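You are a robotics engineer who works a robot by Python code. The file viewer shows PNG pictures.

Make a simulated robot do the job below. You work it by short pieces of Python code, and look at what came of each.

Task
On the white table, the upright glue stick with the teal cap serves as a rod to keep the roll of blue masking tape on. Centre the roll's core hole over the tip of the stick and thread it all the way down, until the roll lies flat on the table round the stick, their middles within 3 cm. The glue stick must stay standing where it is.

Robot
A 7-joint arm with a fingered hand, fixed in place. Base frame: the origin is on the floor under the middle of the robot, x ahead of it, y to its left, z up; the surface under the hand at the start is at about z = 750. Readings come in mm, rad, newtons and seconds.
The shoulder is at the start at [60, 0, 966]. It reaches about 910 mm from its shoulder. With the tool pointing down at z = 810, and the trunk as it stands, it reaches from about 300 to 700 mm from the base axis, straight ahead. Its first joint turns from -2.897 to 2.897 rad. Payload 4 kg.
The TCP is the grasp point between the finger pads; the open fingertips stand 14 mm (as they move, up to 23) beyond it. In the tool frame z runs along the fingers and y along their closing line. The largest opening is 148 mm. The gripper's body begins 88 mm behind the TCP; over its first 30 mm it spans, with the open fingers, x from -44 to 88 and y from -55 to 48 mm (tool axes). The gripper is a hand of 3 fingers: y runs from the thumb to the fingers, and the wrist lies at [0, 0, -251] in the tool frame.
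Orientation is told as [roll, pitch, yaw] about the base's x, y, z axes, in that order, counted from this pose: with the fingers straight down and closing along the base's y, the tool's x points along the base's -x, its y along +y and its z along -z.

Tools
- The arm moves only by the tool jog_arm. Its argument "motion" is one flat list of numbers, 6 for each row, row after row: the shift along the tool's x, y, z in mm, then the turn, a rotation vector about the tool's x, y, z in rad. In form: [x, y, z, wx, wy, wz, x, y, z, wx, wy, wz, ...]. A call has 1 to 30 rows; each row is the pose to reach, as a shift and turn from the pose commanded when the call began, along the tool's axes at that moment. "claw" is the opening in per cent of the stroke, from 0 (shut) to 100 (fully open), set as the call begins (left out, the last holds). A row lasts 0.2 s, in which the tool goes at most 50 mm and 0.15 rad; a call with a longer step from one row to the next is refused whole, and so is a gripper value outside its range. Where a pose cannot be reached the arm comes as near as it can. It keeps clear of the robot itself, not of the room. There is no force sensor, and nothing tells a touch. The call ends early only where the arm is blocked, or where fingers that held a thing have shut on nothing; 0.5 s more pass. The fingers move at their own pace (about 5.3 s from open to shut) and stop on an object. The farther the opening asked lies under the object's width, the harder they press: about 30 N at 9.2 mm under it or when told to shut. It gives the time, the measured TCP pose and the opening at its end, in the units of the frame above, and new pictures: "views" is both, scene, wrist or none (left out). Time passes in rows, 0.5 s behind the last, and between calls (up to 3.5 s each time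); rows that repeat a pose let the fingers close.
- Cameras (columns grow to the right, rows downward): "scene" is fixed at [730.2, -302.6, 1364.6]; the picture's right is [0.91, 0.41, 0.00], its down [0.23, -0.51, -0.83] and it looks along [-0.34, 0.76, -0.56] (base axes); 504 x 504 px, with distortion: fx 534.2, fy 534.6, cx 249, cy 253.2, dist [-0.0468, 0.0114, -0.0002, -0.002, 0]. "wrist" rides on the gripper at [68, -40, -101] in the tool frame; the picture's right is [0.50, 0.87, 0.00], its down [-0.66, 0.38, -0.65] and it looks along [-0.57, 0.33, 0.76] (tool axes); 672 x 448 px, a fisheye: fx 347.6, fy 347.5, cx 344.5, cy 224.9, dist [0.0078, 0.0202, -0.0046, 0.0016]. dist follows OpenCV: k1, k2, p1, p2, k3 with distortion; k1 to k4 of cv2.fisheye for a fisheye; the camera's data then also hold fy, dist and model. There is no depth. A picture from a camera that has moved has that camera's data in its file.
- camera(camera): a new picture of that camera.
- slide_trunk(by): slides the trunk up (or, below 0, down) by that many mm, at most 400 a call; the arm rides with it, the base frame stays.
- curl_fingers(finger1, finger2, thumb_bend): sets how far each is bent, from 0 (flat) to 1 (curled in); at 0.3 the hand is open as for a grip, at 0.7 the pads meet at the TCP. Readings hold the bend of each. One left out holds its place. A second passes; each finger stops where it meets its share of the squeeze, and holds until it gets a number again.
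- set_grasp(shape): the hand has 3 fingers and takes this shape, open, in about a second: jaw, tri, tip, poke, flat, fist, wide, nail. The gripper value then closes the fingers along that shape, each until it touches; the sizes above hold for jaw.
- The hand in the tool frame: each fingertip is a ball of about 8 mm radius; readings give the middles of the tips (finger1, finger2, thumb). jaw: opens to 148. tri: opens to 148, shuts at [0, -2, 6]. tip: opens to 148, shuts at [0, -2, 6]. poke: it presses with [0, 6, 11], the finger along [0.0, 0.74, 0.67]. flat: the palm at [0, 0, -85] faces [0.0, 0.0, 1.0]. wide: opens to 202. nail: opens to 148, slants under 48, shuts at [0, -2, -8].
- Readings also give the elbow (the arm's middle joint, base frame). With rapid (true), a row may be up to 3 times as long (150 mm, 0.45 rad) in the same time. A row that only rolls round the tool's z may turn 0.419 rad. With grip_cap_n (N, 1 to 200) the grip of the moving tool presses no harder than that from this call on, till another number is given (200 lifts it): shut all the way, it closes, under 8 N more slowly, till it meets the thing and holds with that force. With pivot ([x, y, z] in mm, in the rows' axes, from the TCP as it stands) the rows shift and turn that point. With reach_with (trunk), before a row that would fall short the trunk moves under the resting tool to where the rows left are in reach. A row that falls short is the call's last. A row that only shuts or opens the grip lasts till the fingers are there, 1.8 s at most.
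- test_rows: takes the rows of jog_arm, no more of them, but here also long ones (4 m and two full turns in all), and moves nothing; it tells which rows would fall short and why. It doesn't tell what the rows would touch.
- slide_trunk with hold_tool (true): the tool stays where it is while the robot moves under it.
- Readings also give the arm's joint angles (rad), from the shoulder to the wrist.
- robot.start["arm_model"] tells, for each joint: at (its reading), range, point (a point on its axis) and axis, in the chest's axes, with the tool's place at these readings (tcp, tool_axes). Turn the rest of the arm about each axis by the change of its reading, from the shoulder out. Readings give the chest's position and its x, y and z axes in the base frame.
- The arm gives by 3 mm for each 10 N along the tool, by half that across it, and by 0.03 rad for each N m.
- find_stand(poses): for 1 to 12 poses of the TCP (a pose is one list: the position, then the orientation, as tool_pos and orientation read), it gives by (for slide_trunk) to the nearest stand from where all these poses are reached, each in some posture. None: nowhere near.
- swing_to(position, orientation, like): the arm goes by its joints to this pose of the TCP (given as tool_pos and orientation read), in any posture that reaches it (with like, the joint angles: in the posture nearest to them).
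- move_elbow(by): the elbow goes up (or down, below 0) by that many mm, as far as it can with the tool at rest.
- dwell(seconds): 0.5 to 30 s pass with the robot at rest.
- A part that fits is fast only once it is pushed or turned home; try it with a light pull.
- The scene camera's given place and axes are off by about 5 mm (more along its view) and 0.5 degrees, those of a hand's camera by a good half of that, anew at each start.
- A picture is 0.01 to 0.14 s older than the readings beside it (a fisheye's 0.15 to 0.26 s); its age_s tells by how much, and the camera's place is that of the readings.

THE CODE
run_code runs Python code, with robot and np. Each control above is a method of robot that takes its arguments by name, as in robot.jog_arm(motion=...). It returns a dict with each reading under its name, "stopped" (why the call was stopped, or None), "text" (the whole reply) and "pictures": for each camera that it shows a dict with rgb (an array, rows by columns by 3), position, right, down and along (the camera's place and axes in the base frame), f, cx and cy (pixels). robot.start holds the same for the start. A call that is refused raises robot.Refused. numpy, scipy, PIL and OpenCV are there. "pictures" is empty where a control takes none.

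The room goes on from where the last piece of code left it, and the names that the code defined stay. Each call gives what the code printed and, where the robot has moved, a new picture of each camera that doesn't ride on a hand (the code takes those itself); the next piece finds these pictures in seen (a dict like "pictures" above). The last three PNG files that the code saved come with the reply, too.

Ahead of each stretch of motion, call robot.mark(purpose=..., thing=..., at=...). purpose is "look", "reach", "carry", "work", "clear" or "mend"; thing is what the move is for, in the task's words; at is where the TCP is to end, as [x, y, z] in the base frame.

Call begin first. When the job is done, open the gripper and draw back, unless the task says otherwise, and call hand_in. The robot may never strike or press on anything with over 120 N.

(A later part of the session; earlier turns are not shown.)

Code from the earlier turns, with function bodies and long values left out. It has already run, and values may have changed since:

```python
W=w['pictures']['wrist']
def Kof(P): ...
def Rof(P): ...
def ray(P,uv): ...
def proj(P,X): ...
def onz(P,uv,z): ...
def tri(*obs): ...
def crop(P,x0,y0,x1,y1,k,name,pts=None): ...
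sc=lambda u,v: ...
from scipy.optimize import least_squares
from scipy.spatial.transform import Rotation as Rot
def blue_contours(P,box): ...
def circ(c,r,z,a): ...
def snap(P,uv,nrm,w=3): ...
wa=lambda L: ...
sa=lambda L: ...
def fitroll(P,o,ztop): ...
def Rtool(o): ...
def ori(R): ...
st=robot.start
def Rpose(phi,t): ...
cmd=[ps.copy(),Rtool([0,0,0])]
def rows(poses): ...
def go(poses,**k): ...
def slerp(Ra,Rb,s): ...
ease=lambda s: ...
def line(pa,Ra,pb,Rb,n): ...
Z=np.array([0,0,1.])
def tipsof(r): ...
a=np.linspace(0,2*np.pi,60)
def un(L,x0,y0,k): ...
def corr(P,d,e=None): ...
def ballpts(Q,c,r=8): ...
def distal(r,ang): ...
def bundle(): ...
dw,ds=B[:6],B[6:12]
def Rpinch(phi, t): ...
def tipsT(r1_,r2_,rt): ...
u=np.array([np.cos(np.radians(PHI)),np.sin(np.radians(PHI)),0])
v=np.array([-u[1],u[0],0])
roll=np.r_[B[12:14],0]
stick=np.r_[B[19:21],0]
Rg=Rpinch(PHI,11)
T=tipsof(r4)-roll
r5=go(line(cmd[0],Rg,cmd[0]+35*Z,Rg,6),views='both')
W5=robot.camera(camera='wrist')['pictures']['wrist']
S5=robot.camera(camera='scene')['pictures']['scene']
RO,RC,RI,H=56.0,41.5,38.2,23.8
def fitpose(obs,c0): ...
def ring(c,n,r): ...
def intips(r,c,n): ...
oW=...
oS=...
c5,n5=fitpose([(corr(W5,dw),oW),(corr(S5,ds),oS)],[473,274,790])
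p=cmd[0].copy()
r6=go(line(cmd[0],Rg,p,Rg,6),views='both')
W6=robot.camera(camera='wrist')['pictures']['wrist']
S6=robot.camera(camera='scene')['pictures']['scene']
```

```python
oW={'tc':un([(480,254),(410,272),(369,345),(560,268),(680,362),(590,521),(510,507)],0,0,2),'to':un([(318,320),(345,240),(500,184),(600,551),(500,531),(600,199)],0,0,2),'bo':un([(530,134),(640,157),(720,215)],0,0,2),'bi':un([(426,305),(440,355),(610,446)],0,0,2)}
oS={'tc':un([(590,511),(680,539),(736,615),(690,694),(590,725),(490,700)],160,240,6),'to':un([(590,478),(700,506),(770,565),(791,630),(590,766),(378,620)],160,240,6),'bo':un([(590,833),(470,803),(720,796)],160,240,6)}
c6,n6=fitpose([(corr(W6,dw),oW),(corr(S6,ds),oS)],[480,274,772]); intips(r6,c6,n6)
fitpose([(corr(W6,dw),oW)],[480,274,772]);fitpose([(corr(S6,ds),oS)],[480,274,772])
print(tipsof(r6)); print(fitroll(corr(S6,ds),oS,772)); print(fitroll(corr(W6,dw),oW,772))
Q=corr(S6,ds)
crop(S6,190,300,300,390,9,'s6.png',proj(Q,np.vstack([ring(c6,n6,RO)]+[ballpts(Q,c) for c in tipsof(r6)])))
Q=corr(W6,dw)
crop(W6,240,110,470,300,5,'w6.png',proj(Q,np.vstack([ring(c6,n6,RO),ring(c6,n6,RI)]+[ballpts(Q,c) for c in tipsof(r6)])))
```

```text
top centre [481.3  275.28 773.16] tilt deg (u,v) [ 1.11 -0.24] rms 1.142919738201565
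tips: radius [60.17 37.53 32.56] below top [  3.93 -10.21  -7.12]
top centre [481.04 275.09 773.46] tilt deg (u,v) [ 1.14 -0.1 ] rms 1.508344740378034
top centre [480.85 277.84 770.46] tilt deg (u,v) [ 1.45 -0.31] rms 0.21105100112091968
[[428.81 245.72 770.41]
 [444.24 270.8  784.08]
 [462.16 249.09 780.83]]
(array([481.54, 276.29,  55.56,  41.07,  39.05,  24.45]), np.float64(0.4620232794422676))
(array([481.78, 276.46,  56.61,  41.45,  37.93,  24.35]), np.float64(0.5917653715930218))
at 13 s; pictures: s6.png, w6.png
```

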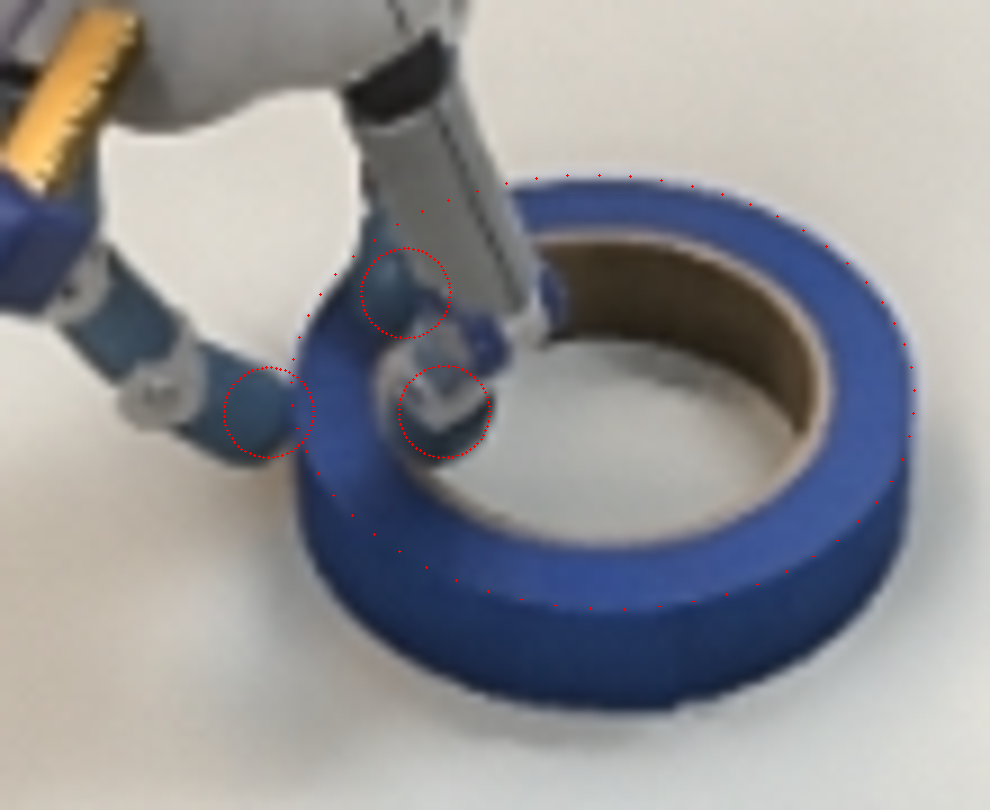

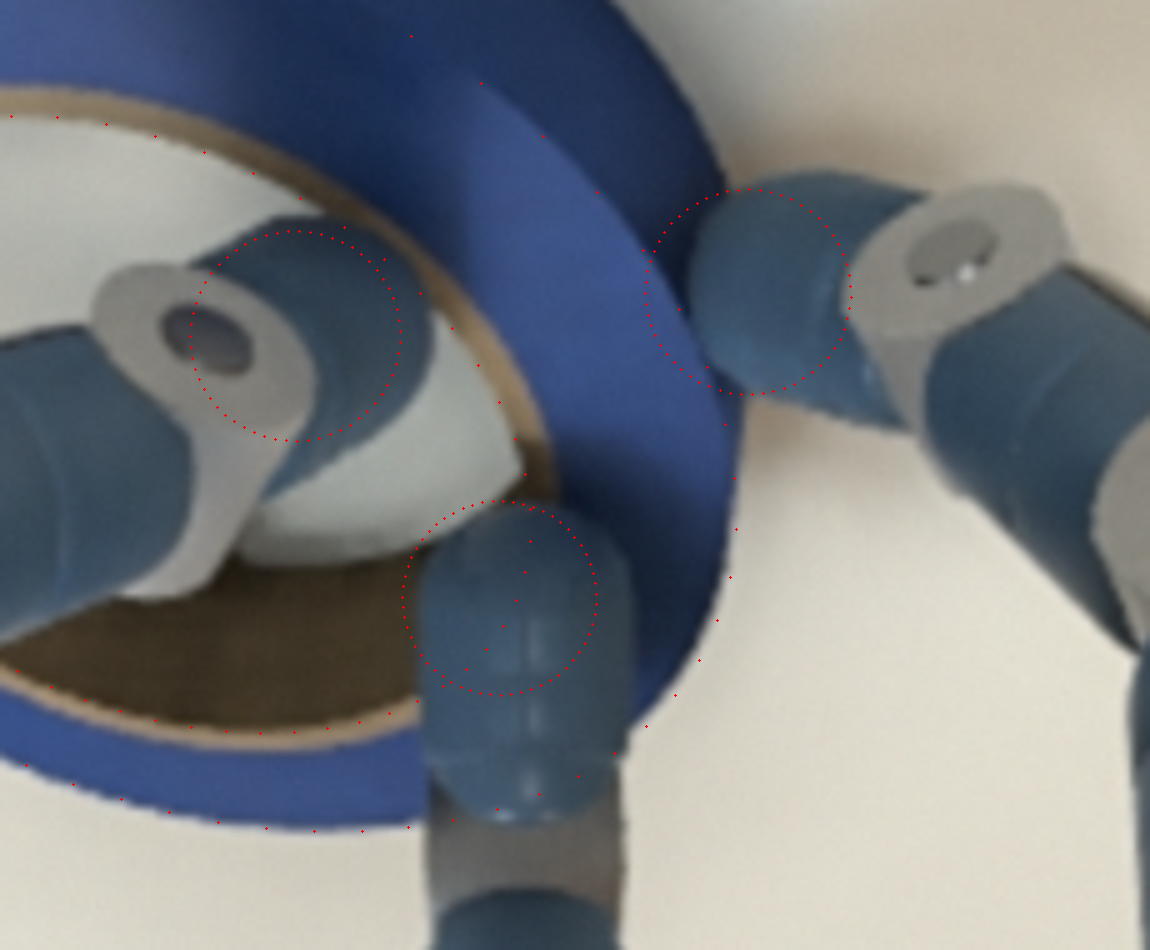

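```python
AM=st['arm_model']; pt=np.array(AM['point']); ax=np.array(AM['axis']); at=np.array(AM['at'])
for q4 in (0.035,0.1,0.2,0.3,0.4,0.5,0.6,0.7,0.8):
    w_=pt[3]+Rot.from_rotvec(ax[3]*(q4-at[3])).apply(pt[5]-pt[3]); print(q4,round(np.linalg.norm(w_-pt[1]),1))
u=np.array([np.cos(np.radians(30)),np.sin(np.radians(30)),0]); v=np.array([-u[1],u[0],0])
for t_,d in ((6.5,36),(6.5,33),(7,36),(6,33),(8,36)):
    R_=Rpinch(30,t_)
    for z in (878,770):
        p=stick-d*u+z*Z; w_=p-251*R_[:,2]-np.array([59.6,-.4,966.3])
        print(t_,d,z,round(np.hypot(*w_[:2]),1),round(np.linalg.norm(w_),1),robot.test_rows(motion=rows([(cmd[0]+100*Z,R_),(p,R_)]))['text'].split('fingertips')[0])
```

```text
0.035 661.1
0.1 662.8
0.2 664.0
0.3 663.5
0.4 661.3
0.5 657.5
0.6 652.1
0.7 645.0
0.8 636.3
6.5 36 878 655.5 675.0 would fall short: row 2 (row 2: the arm is stretched; short by 10.0 mm and 0.0 rad; the last pose is in reach with the trunk moved by 50.0 mm; with reach_with the robot looks for a place from which the rows are in reach)

6.5 36 770 655.5 657.6 every row is in reach

6.5 33 878 658.5 677.9 would fall short: row 2 (row 2: the arm is stretched; short by 13.0 mm and 0.0 rad; the last pose is in reach with the trunk moved by 100.0 mm; with reach_with the robot looks for a place from which the rows are in reach)

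6.5 33 770 658.5 660.6 every row is in reach

7 36 878 653.3 672.8 would fall short: row 2 (row 2: the arm is stretched; short by 8.0 mm and 0.0 rad; the last pose is in reach with the trunk moved by 50.0 mm; with reach_with the robot looks for a place from which the rows are in reach)

7 36 770 653.3 655.4 every row is in reach

6 33 878 660.6 680.1 would fall short: row 2 (row 2: the arm is stretched; short by 16.0 mm and 0.0 rad; the last pose is in reach with the trunk moved by 100.0 mm; with reach_with the robot looks for a place from which the rows are in reach)

6 33 770 660.6 662.8 every row is in reach

8 36 878 649.0 668.4 would fall short: row 2 (row 2: the arm is stretched; short by 4.0 mm and 0.0 rad; the last pose is in reach with the trunk moved by 50.0 mm; with reach_with the robot looks for a place from which the rows are in reach)

8 36 770 649.0 651.1 every row is in reach
at 13 s; pictures: scene
```

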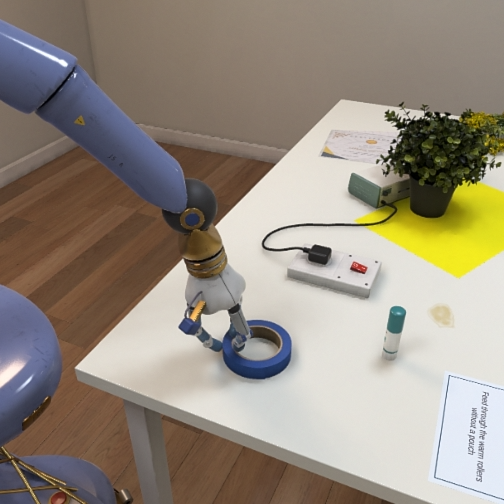

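```python
roll=np.array([481.6,276.3,0]); Rg2=Rpinch(30,6.5)
h=roll-35*u+797*Z
robot.mark(purpose='mend',thing='roll of blue masking tape',at=[float(x) for x in h])
r=robot.curl_fingers(finger1=0.535); print(r['text'])
p0=cmd[0].copy(); P=[]
for i in range(1,8):
    s=ease(max(0,(i-3)/4)); p=p0+(h-p0)*s; p[2]=p0[2]+(h[2]-p0[2])*ease(min(1,i/5)); P.append((p,slerp(Rg,Rg2,s)))
print(np.array([p for p,_ in P]))
r7=go(P,grip_cap_n=200)
W7=robot.camera(camera='wrist')['pictures']['wrist']; S7=robot.camera(camera='scene')['pictures']['scene']
print(tipsof(r7))
crop(W7,0,0,672,448,2,'w7.png',proj(corr(W7,dw),np.r_[circ(roll,56,772,a),circ(roll,41.5,772,a)]))
crop(S7,160,240,320,400,6,'s7.png',proj(corr(S7,ds),circ(roll,56,772,a)))
```

```text
time: 14.3
tool_pos: [445.3, 254.4, 781.4]
orientation: [-0.099, -0.172, 1.142]
finger_gap: 35.2
shape: fingers
bend: [0.53, 0.72, 0.65]
fingertips: [[33.8, 19.2, 5.6], [-7.1, 5.0, -1.2], [0.1, -18.3, 5.9]]
joint angles: [-0.503, 0.449, 0.089, 2.005, -0.068, 0.492, -2.068]
elbow: [215.8, 89.1, 1256.5]
trunk travel left (down, up): [-401.0, 189.0]
chest position: [-0.6, -0.9, 965.6]
chest axes: [[1.0, -0.0003, 0.0003], [0.0003, 1.0, 0.0003], [-0.0003, -0.0003, 1.0]]
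[[444.54 254.77 779.08]
 [444.54 254.77 784.04]
 [444.54 254.77 789.96]
 [445.59 255.4  794.92]
 [447.91 256.78 797.  ]
 [450.23 258.17 797.  ]
 [451.29 258.8  797.  ]]
time: 16.2
tool_pos: [452.3, 258.4, 797.0]
orientation: [-0.054, -0.098, 1.047]
finger_gap: 35.4
shape: fingers
bend: [0.53, 0.65, 0.65]
fingertips: [[33.8, 19.2, 5.6], [-14.9, 9.0, 5.2], [0.1, -18.3, 5.9]]
joint angles: [-0.527, 0.475, 0.07, 1.88, -0.059, 0.677, -1.983]
elbow: [220.0, 94.5, 1249.7]
joints allow a turn about the tool's z of: [5.934, -1.745]
trunk travel left (down, up): [-401.0, 189.0]
chest position: [0.3, 0.2, 964.8]
chest axes: [[1.0, 0.0, -0.0002], [0.0, 1.0, -0.0003], [0.0002, 0.0003, 1.0]]
[[419.46 239.27 787.1 ]
 [452.46 276.08 792.81]
 [468.59 249.43 792.11]]
at 16 s; pictures: scene, w7.png, s7.png
```

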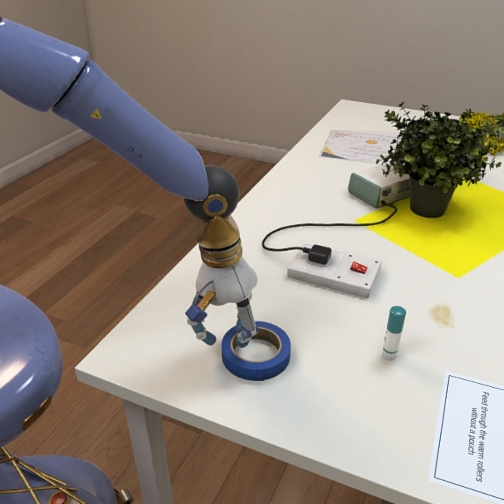

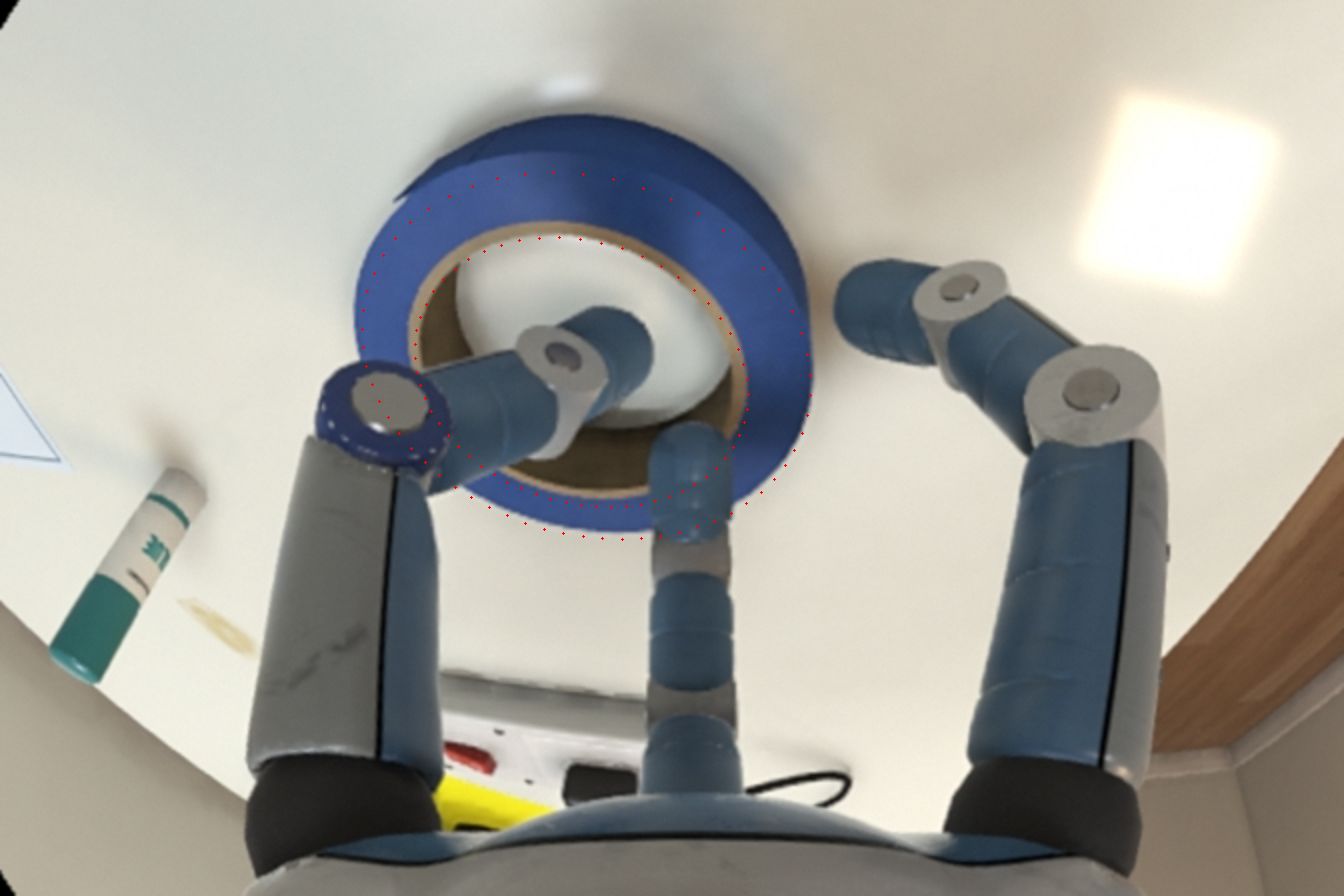

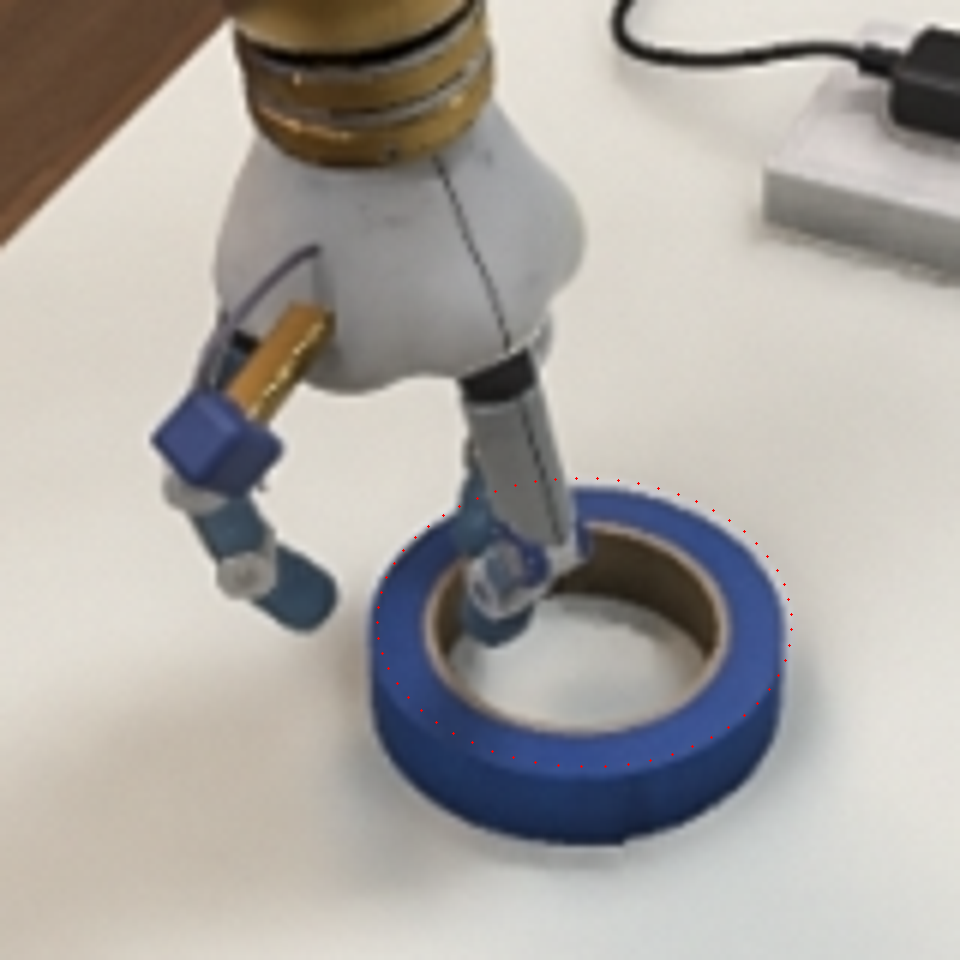

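```python
r8=robot.curl_fingers(finger2=0.3,thumb_bend=0.3); print(r8['text'])
W8=robot.camera(camera='wrist')['pictures']['wrist']; S8=robot.camera(camera='scene')['pictures']['scene']
oW={'tc':un([(545,221),(460,246),(408,330),(640,241),(720,315),(747,390),(610,499),(530,484)],0,0,2),'to':un([(354,315),(380,225),(550,152),(610,531),(510,512),(670,179),(790,450)],0,0,2),'bo':un([(580,114),(680,135),(770,205)],0,0,2),'bi':un([(456,300),(610,428),(720,381)],0,0,2)}
oS={'tc':un([(590,521),(680,551),(730,625),(680,706),(580,735),(480,706),(423,625)],160,240,6),'to':un([(590,486),(690,513),(760,570),(786,635),(580,776),(369,630)],160,240,6),'bo':un([(580,843),(470,818),(720,803)],160,240,6)}
for z in (772,774,776): print(z,fitroll(corr(W7,dw),oW,z),fitroll(corr(S7,ds),oS,z))
crop(W8,0,0,672,448,2,'w8.png')
crop(S8,160,240,320,400,6,'s8.png')
```

```text
time: 17.5
tool_pos: [452.3, 258.4, 797.1]
orientation: [-0.055, -0.099, 1.047]
finger_gap: 85.3
shape: fingers
bend: [0.53, 0.34, 0.35]
fingertips: [[33.8, 19.2, 5.6], [-64.5, 37.4, 7.2], [0.0, -74.6, 7.7]]
joint angles: [-0.527, 0.475, 0.07, 1.88, -0.059, 0.675, -1.983]
elbow: [220.0, 94.5, 1249.7]
trunk travel left (down, up): [-401.0, 189.0]
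chest position: [0.2, -0.0, 964.8]
chest axes: [[1.0, 0.0, -0.0001], [0.0, 1.0, -0.0001], [0.0001, 0.0001, 1.0]]
772 (array([482.26, 272.62,  56.69,  41.51,  38.96,  26.07]), np.float64(0.3669000805727739)) (array([481.21, 272.26,  55.65,  41.02,  29.59,  24.57]), np.float64(0.5097374654408273))
774 (array([481.61, 271.  ,  55.79,  40.85,  38.34,  25.65]), np.float64(0.3610537524650774)) (array([482.05, 270.33,  55.47,  40.89,  38.01,  24.49]), np.float64(0.5080459667140191))
776 (array([480.96, 269.39,  54.89,  40.19,  37.72,  25.24]), np.float64(0.35520742435738184)) (array([482.88, 268.4 ,  55.28,  40.75,  46.51,  24.41]), np.float64(0.5063544680061429))
at 17 s; pictures: scene, w8.png, s8.png
```

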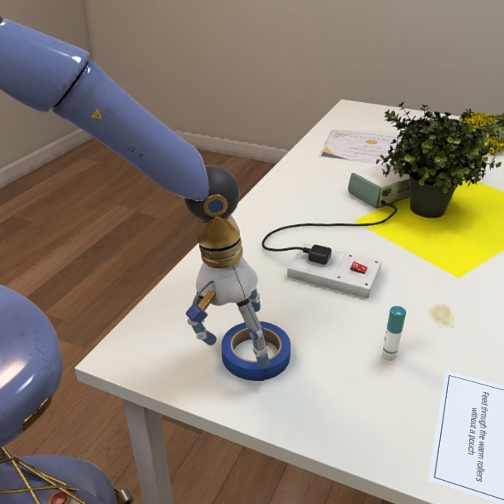

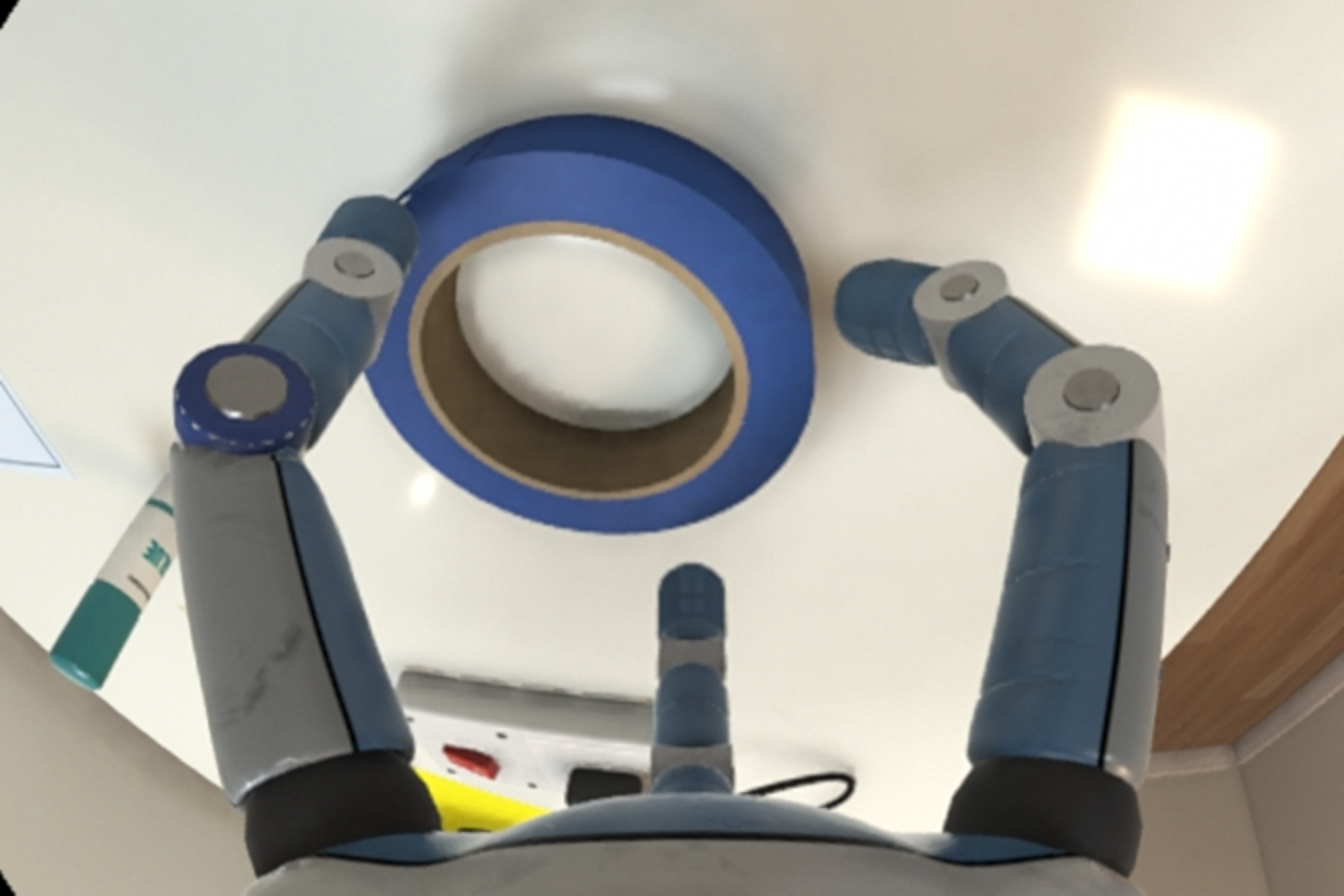

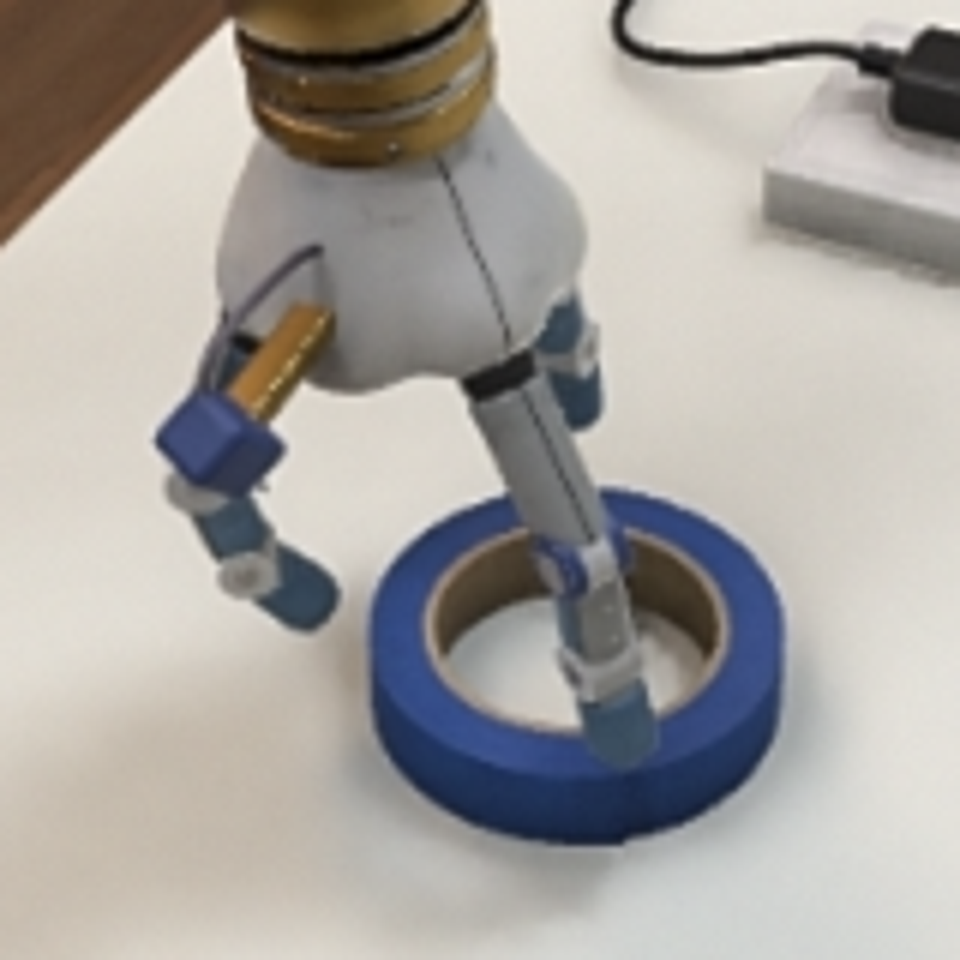

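```python
roll=np.array([481.8,271.2,0]); RO,RC,H=55.7,40.9,25.; ZT=773.5
Rg3=Rpinch(30,4); g=roll-32.4*u+769*Z
robot.mark(purpose='mend',thing='roll of blue masking tape',at=[float(x) for x in g])
p0=cmd[0].copy(); Ra=cmd[1].copy(); P=[]; N=9
for i in range(1,N+1):
    s=ease(min(1,i/4)); p=p0+(g-p0)*s; p[2]=p0[2]+(g[2]-p0[2])*ease((i/N)**1.3); P.append((p,slerp(Ra,Rg3,s)))
Wc=robot.camera(camera='wrist')['pictures']['wrist']
# thumb and finger2 must look as they did fully open at the start
dif=[np.abs(Wc['rgb'][y0:y1,x0:x1].astype(float)-W['rgb'][y0:y1,x0:x1]).mean() for x0,y0,x1,y1 in ((140,92,170,110),(332,284,360,298))]
print(dif); assert max(dif)<40
r9=go(P)
W9=robot.camera(camera='wrist')['pictures']['wrist']; S9=robot.camera(camera='scene')['pictures']['scene']
T=tipsof(r9)-roll; print(np.c_[T@u,T@v,T[:,2],np.hypot(T[:,0],T[:,1])])
crop(W9,0,0,672,448,2,'w9.png',proj(corr(W9,dw),np.r_[circ(roll,RO,ZT,a),circ(roll,RC,ZT,a)]))
crop(S9,160,240,320,400,6,'s9.png',proj(corr(S9,ds),circ(roll,RO,ZT,a)))
```

```text
[np.float64(120.27592592592593), np.float64(166.3078231292517)]
Traceback (most recent call last):
  File "code20", line 11, in <module>
    print(dif); assert max(dif)<40
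                       ^^^^^^^^^^^
AssertionError
at 17 s; pictures: none, as the robot has not moved
```

```python
c=robot.camera(camera='wrist'); print(c['text']); Wc=c['pictures']['wrist']
boxes=((140,92,170,110),(332,284,360,298))
dif=[np.abs(Wc['rgb'][y0:y1,x0:x1].astype(float)-W8['rgb'][y0:y1,x0:x1]).mean() for x0,y0,x1,y1 in boxes]; print('change since last',dif)
if max(dif)<25:
    r8=robot.curl_fingers(finger2=0.3,thumb_bend=0.3); print(r8['text'])
    Wc=robot.camera(camera='wrist')['pictures']['wrist']
crop(Wc,0,0,672,448,2,'w8.png')
```

```text
taken
change since last [np.float64(21.674691358024692), np.float64(8.170918367346939)]
time: 18.4
tool_pos: [452.3, 258.4, 797.1]
orientation: [-0.055, -0.099, 1.047]
finger_gap: 92.3
shape: fingers
bend: [0.53, 0.3, 0.32]
fingertips: [[33.8, 19.2, 5.6], [-71.0, 41.1, 6.4], [0.2, -82.4, 4.4]]
joint angles: [-0.527, 0.475, 0.07, 1.88, -0.059, 0.675, -1.983]
elbow: [220.0, 94.5, 1249.7]
trunk travel left (down, up): [-401.0, 189.0]
chest position: [0.2, -0.0, 964.8]
chest axes: [[1.0, 0.0, -0.0001], [0.0, 1.0, -0.0001], [0.0001, 0.0001, 1.0]]
at 18 s; pictures: scene, w8.png
```

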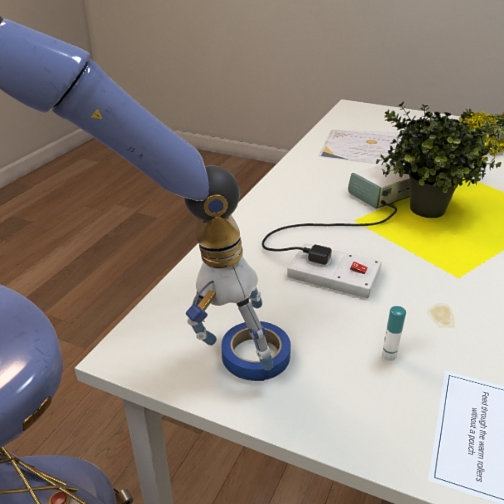

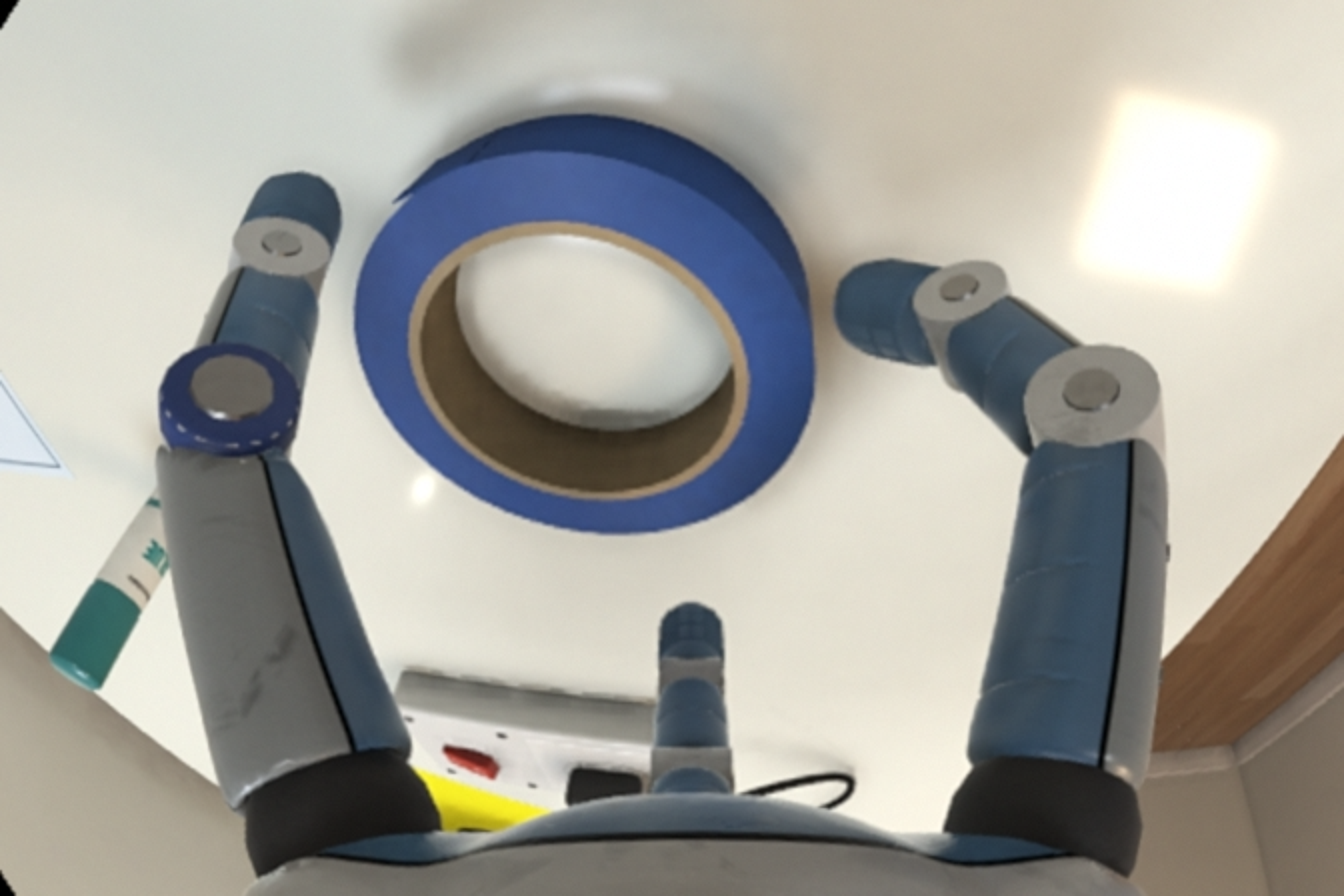

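```python
r9=go(P)
W9=robot.camera(camera='wrist')['pictures']['wrist']; S9=robot.camera(camera='scene')['pictures']['scene']
T=tipsof(r9)-roll; print(np.c_[T@u,T@v,T[:,2],np.hypot(T[:,0],T[:,1])])
crop(W9,0,0,672,448,2,'w9.png',proj(corr(W9,dw),np.r_[circ(roll,RO,ZT,a),circ(roll,RC,ZT,a)]))
crop(S9,160,240,320,400,6,'s9.png',proj(corr(S9,ds),circ(roll,RO,ZT,a)))
```

```text
time: 20.5
tool_pos: [455.0, 254.8, 768.7]
orientation: [-0.038, -0.062, 1.047]
finger_gap: 92.3
shape: fingers
bend: [0.53, 0.3, 0.32]
fingertips: [[33.8, 19.2, 5.6], [-71.0, 41.1, 6.4], [0.2, -82.4, 4.4]]
joint angles: [-0.545, 0.552, 0.04, 1.854, -0.044, 0.665, -2.005]
elbow: [240.2, 107.5, 1235.2]
joints allow a turn about the tool's z of: [5.934, -1.745]
trunk travel left (down, up): [-401.0, 189.0]
chest position: [0.3, 0.0, 965.4]
chest axes: [[1.0, 0.0, -0.0001], [0.0, 1.0, -0.0001], [0.0001, 0.0001, 1.0]]
[[-69.77  -1.04 760.29  69.78]
 [  9.99  70.22 765.16  70.93]
 [  9.73 -72.33 767.42  72.98]]
at 21 s; pictures: scene, w9.png, s9.png
```

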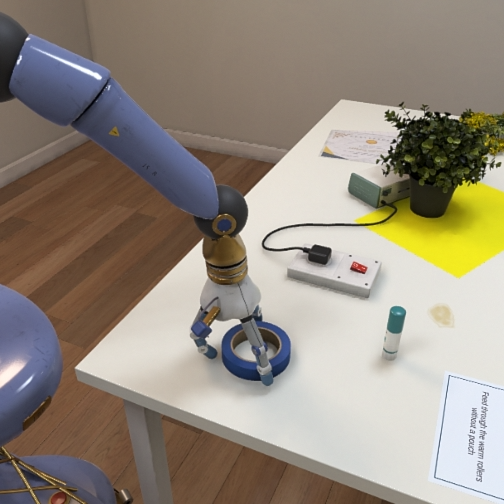

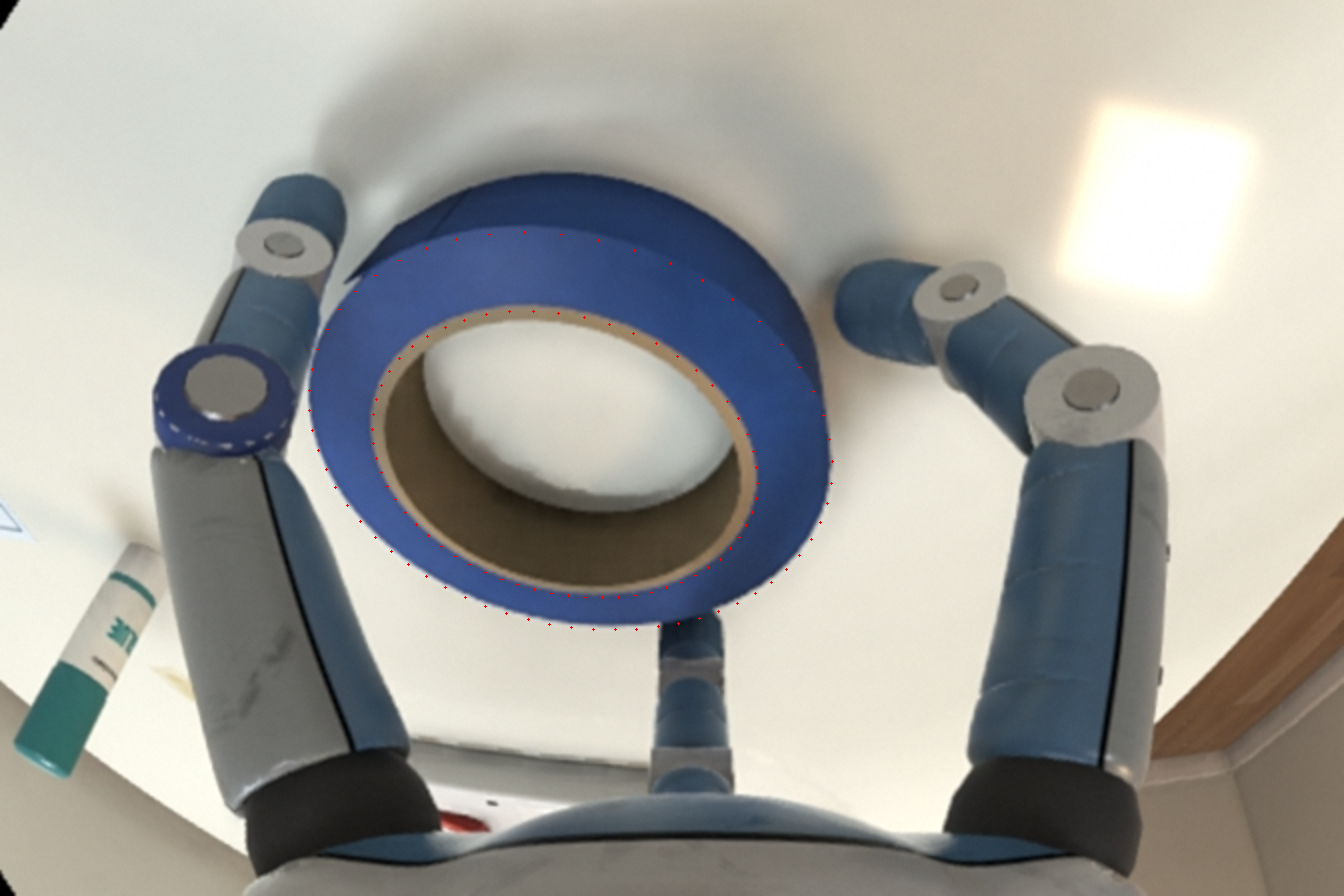

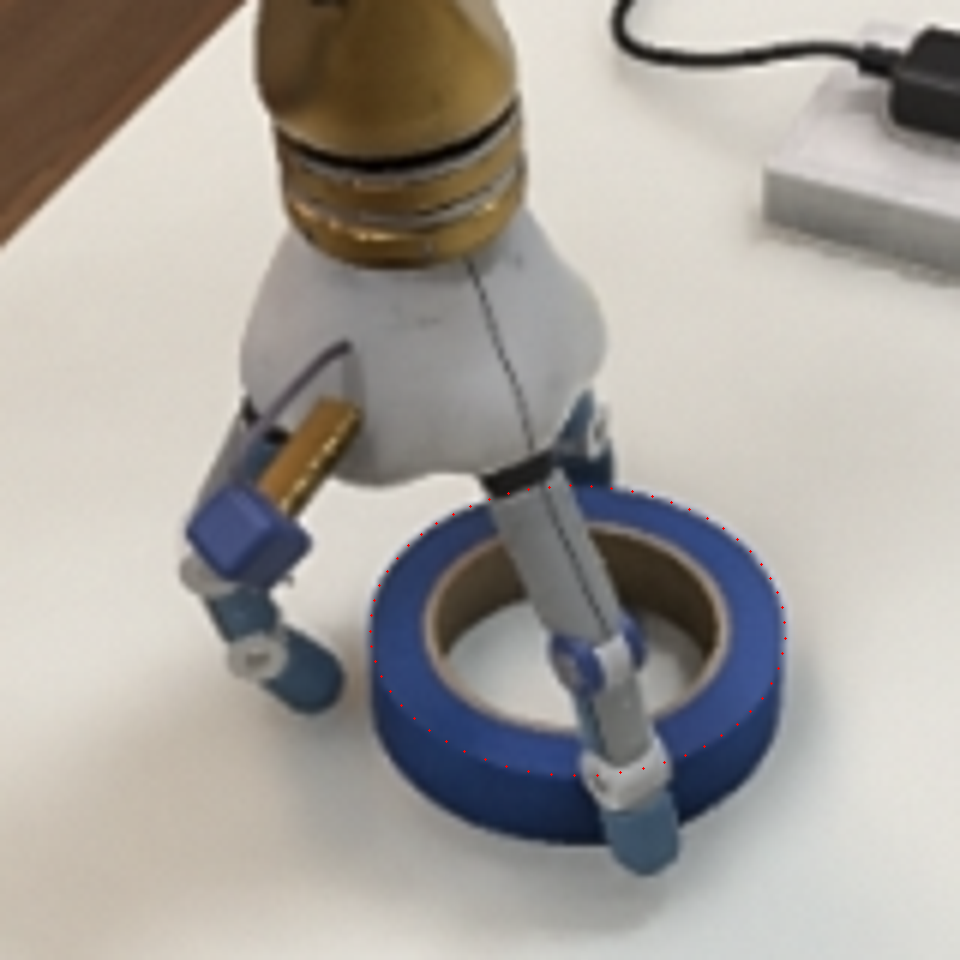

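```python
r10=robot.curl_fingers(finger1=0.575,finger2=0.39,thumb_bend=0.385); print(r10['text'])
W10=robot.camera(camera='wrist')['pictures']['wrist']; S10=robot.camera(camera='scene')['pictures']['scene']
T=tipsof(r10)-roll; print(np.c_[T@u,T@v,T[:,2],np.hypot(T[:,0],T[:,1])])
crop(W10,0,0,672,448,2,'w10.png',proj(corr(W10,dw),np.r_[circ(roll,RO,ZT,a),circ(roll,RC,ZT,a)]))
crop(S10,160,240,320,400,6,'s10.png',proj(corr(S10,ds),circ(roll,RO,ZT,a)))
```

```text
time: 21.8
tool_pos: [454.8, 254.9, 769.2]
orientation: [-0.041, -0.062, 1.047]
finger_gap: 77.1
shape: fingers
bend: [0.57, 0.37, 0.38]
fingertips: [[28.4, 16.0, 6.1], [-57.8, 35.9, 6.2], [0.1, -72.5, 6.2]]
joint angles: [-0.546, 0.55, 0.038, 1.855, -0.045, 0.665, -2.002]
elbow: [236.7, 108.9, 1236.3]
trunk travel left (down, up): [-401.0, 189.0]
chest position: [0.2, 0.0, 965.4]
chest axes: [[1.0, 0.0001, 0.0001], [-0.0001, 1.0, -0.0001], [-0.0001, 0.0001, 1.0]]
[[-63.59  -0.95 760.7   63.59]
 [  1.04  59.3  765.13  59.31]
 [  4.89 -63.53 765.98  63.72]]
at 22 s; pictures: scene, w10.png, s10.png
```

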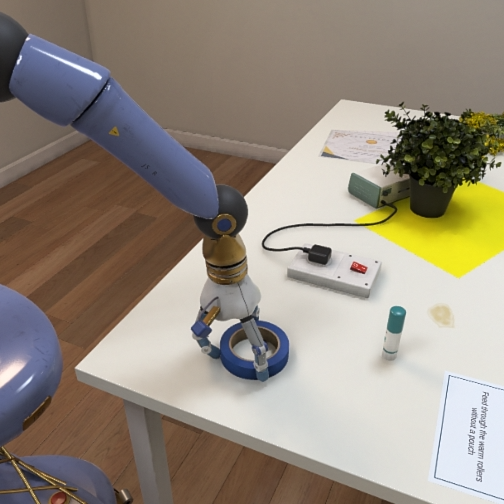

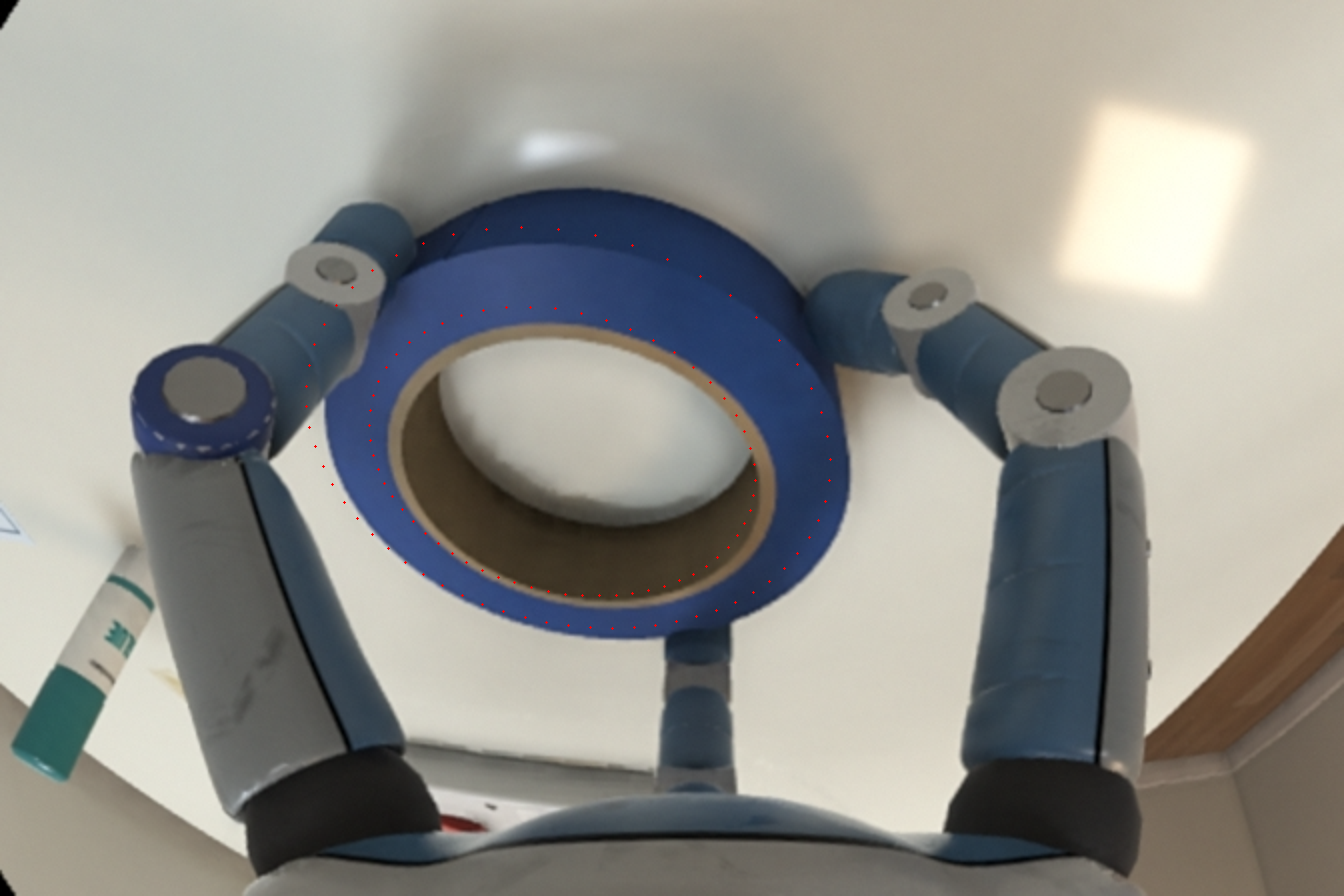

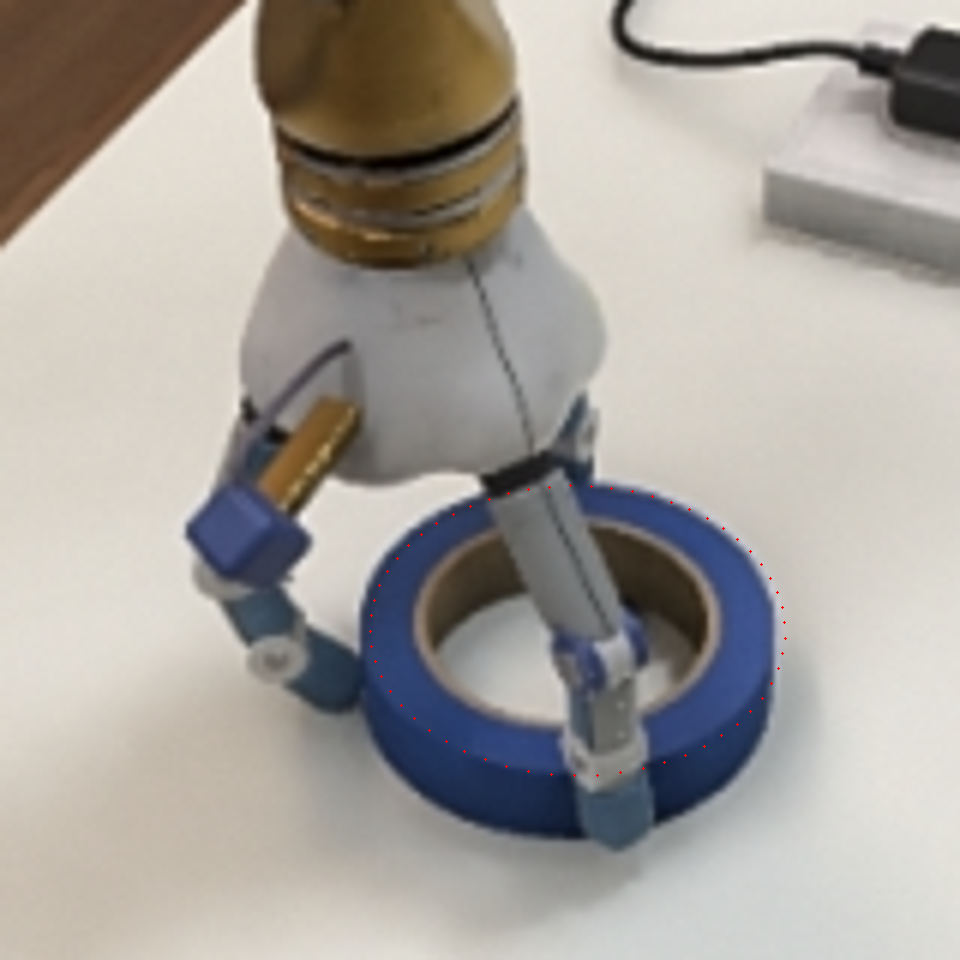

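```python
robot.mark(purpose='carry',thing='roll of blue masking tape',at=[float(x) for x in stick-35*u+771*Z])
r11=go(line(cmd[0],Rg3,cmd[0]+20*Z,Rg3,5))
W11=robot.camera(camera='wrist')['pictures']['wrist']; S11=robot.camera(camera='scene')['pictures']['scene']
rc_=roll-2.7*u+2*v
crop(W11,0,0,672,448,2,'w11.png',proj(corr(W11,dw),np.r_[circ(rc_,RO,ZT+20,a),circ(rc_,RC,ZT+20,a)]))
crop(S11,160,240,320,400,6,'s11.png',proj(corr(S11,ds),circ(rc_,RO,ZT+20,a)))
```

```text
time: 23.3
tool_pos: [455.0, 254.6, 788.7]
orientation: [-0.039, -0.062, 1.047]
finger_gap: 72.9
shape: fingers
bend: [0.57, 0.42, 0.42]
fingertips: [[28.4, 16.0, 6.1], [-50.7, 29.5, 8.0], [-0.5, -66.7, 5.4]]
joint angles: [-0.539, 0.513, 0.047, 1.845, -0.045, 0.714, -2.004]
elbow: [229.2, 101.2, 1241.9]
joints allow a turn about the tool's z of: [5.934, -1.745]
trunk travel left (down, up): [-401.0, 189.0]
chest position: [0.3, 0.0, 965.4]
chest axes: [[1.0, 0.0, -0.0001], [0.0, 1.0, -0.0001], [0.0001, 0.0001, 1.0]]
at 23 s; pictures: scene, w11.png, s11.png
```

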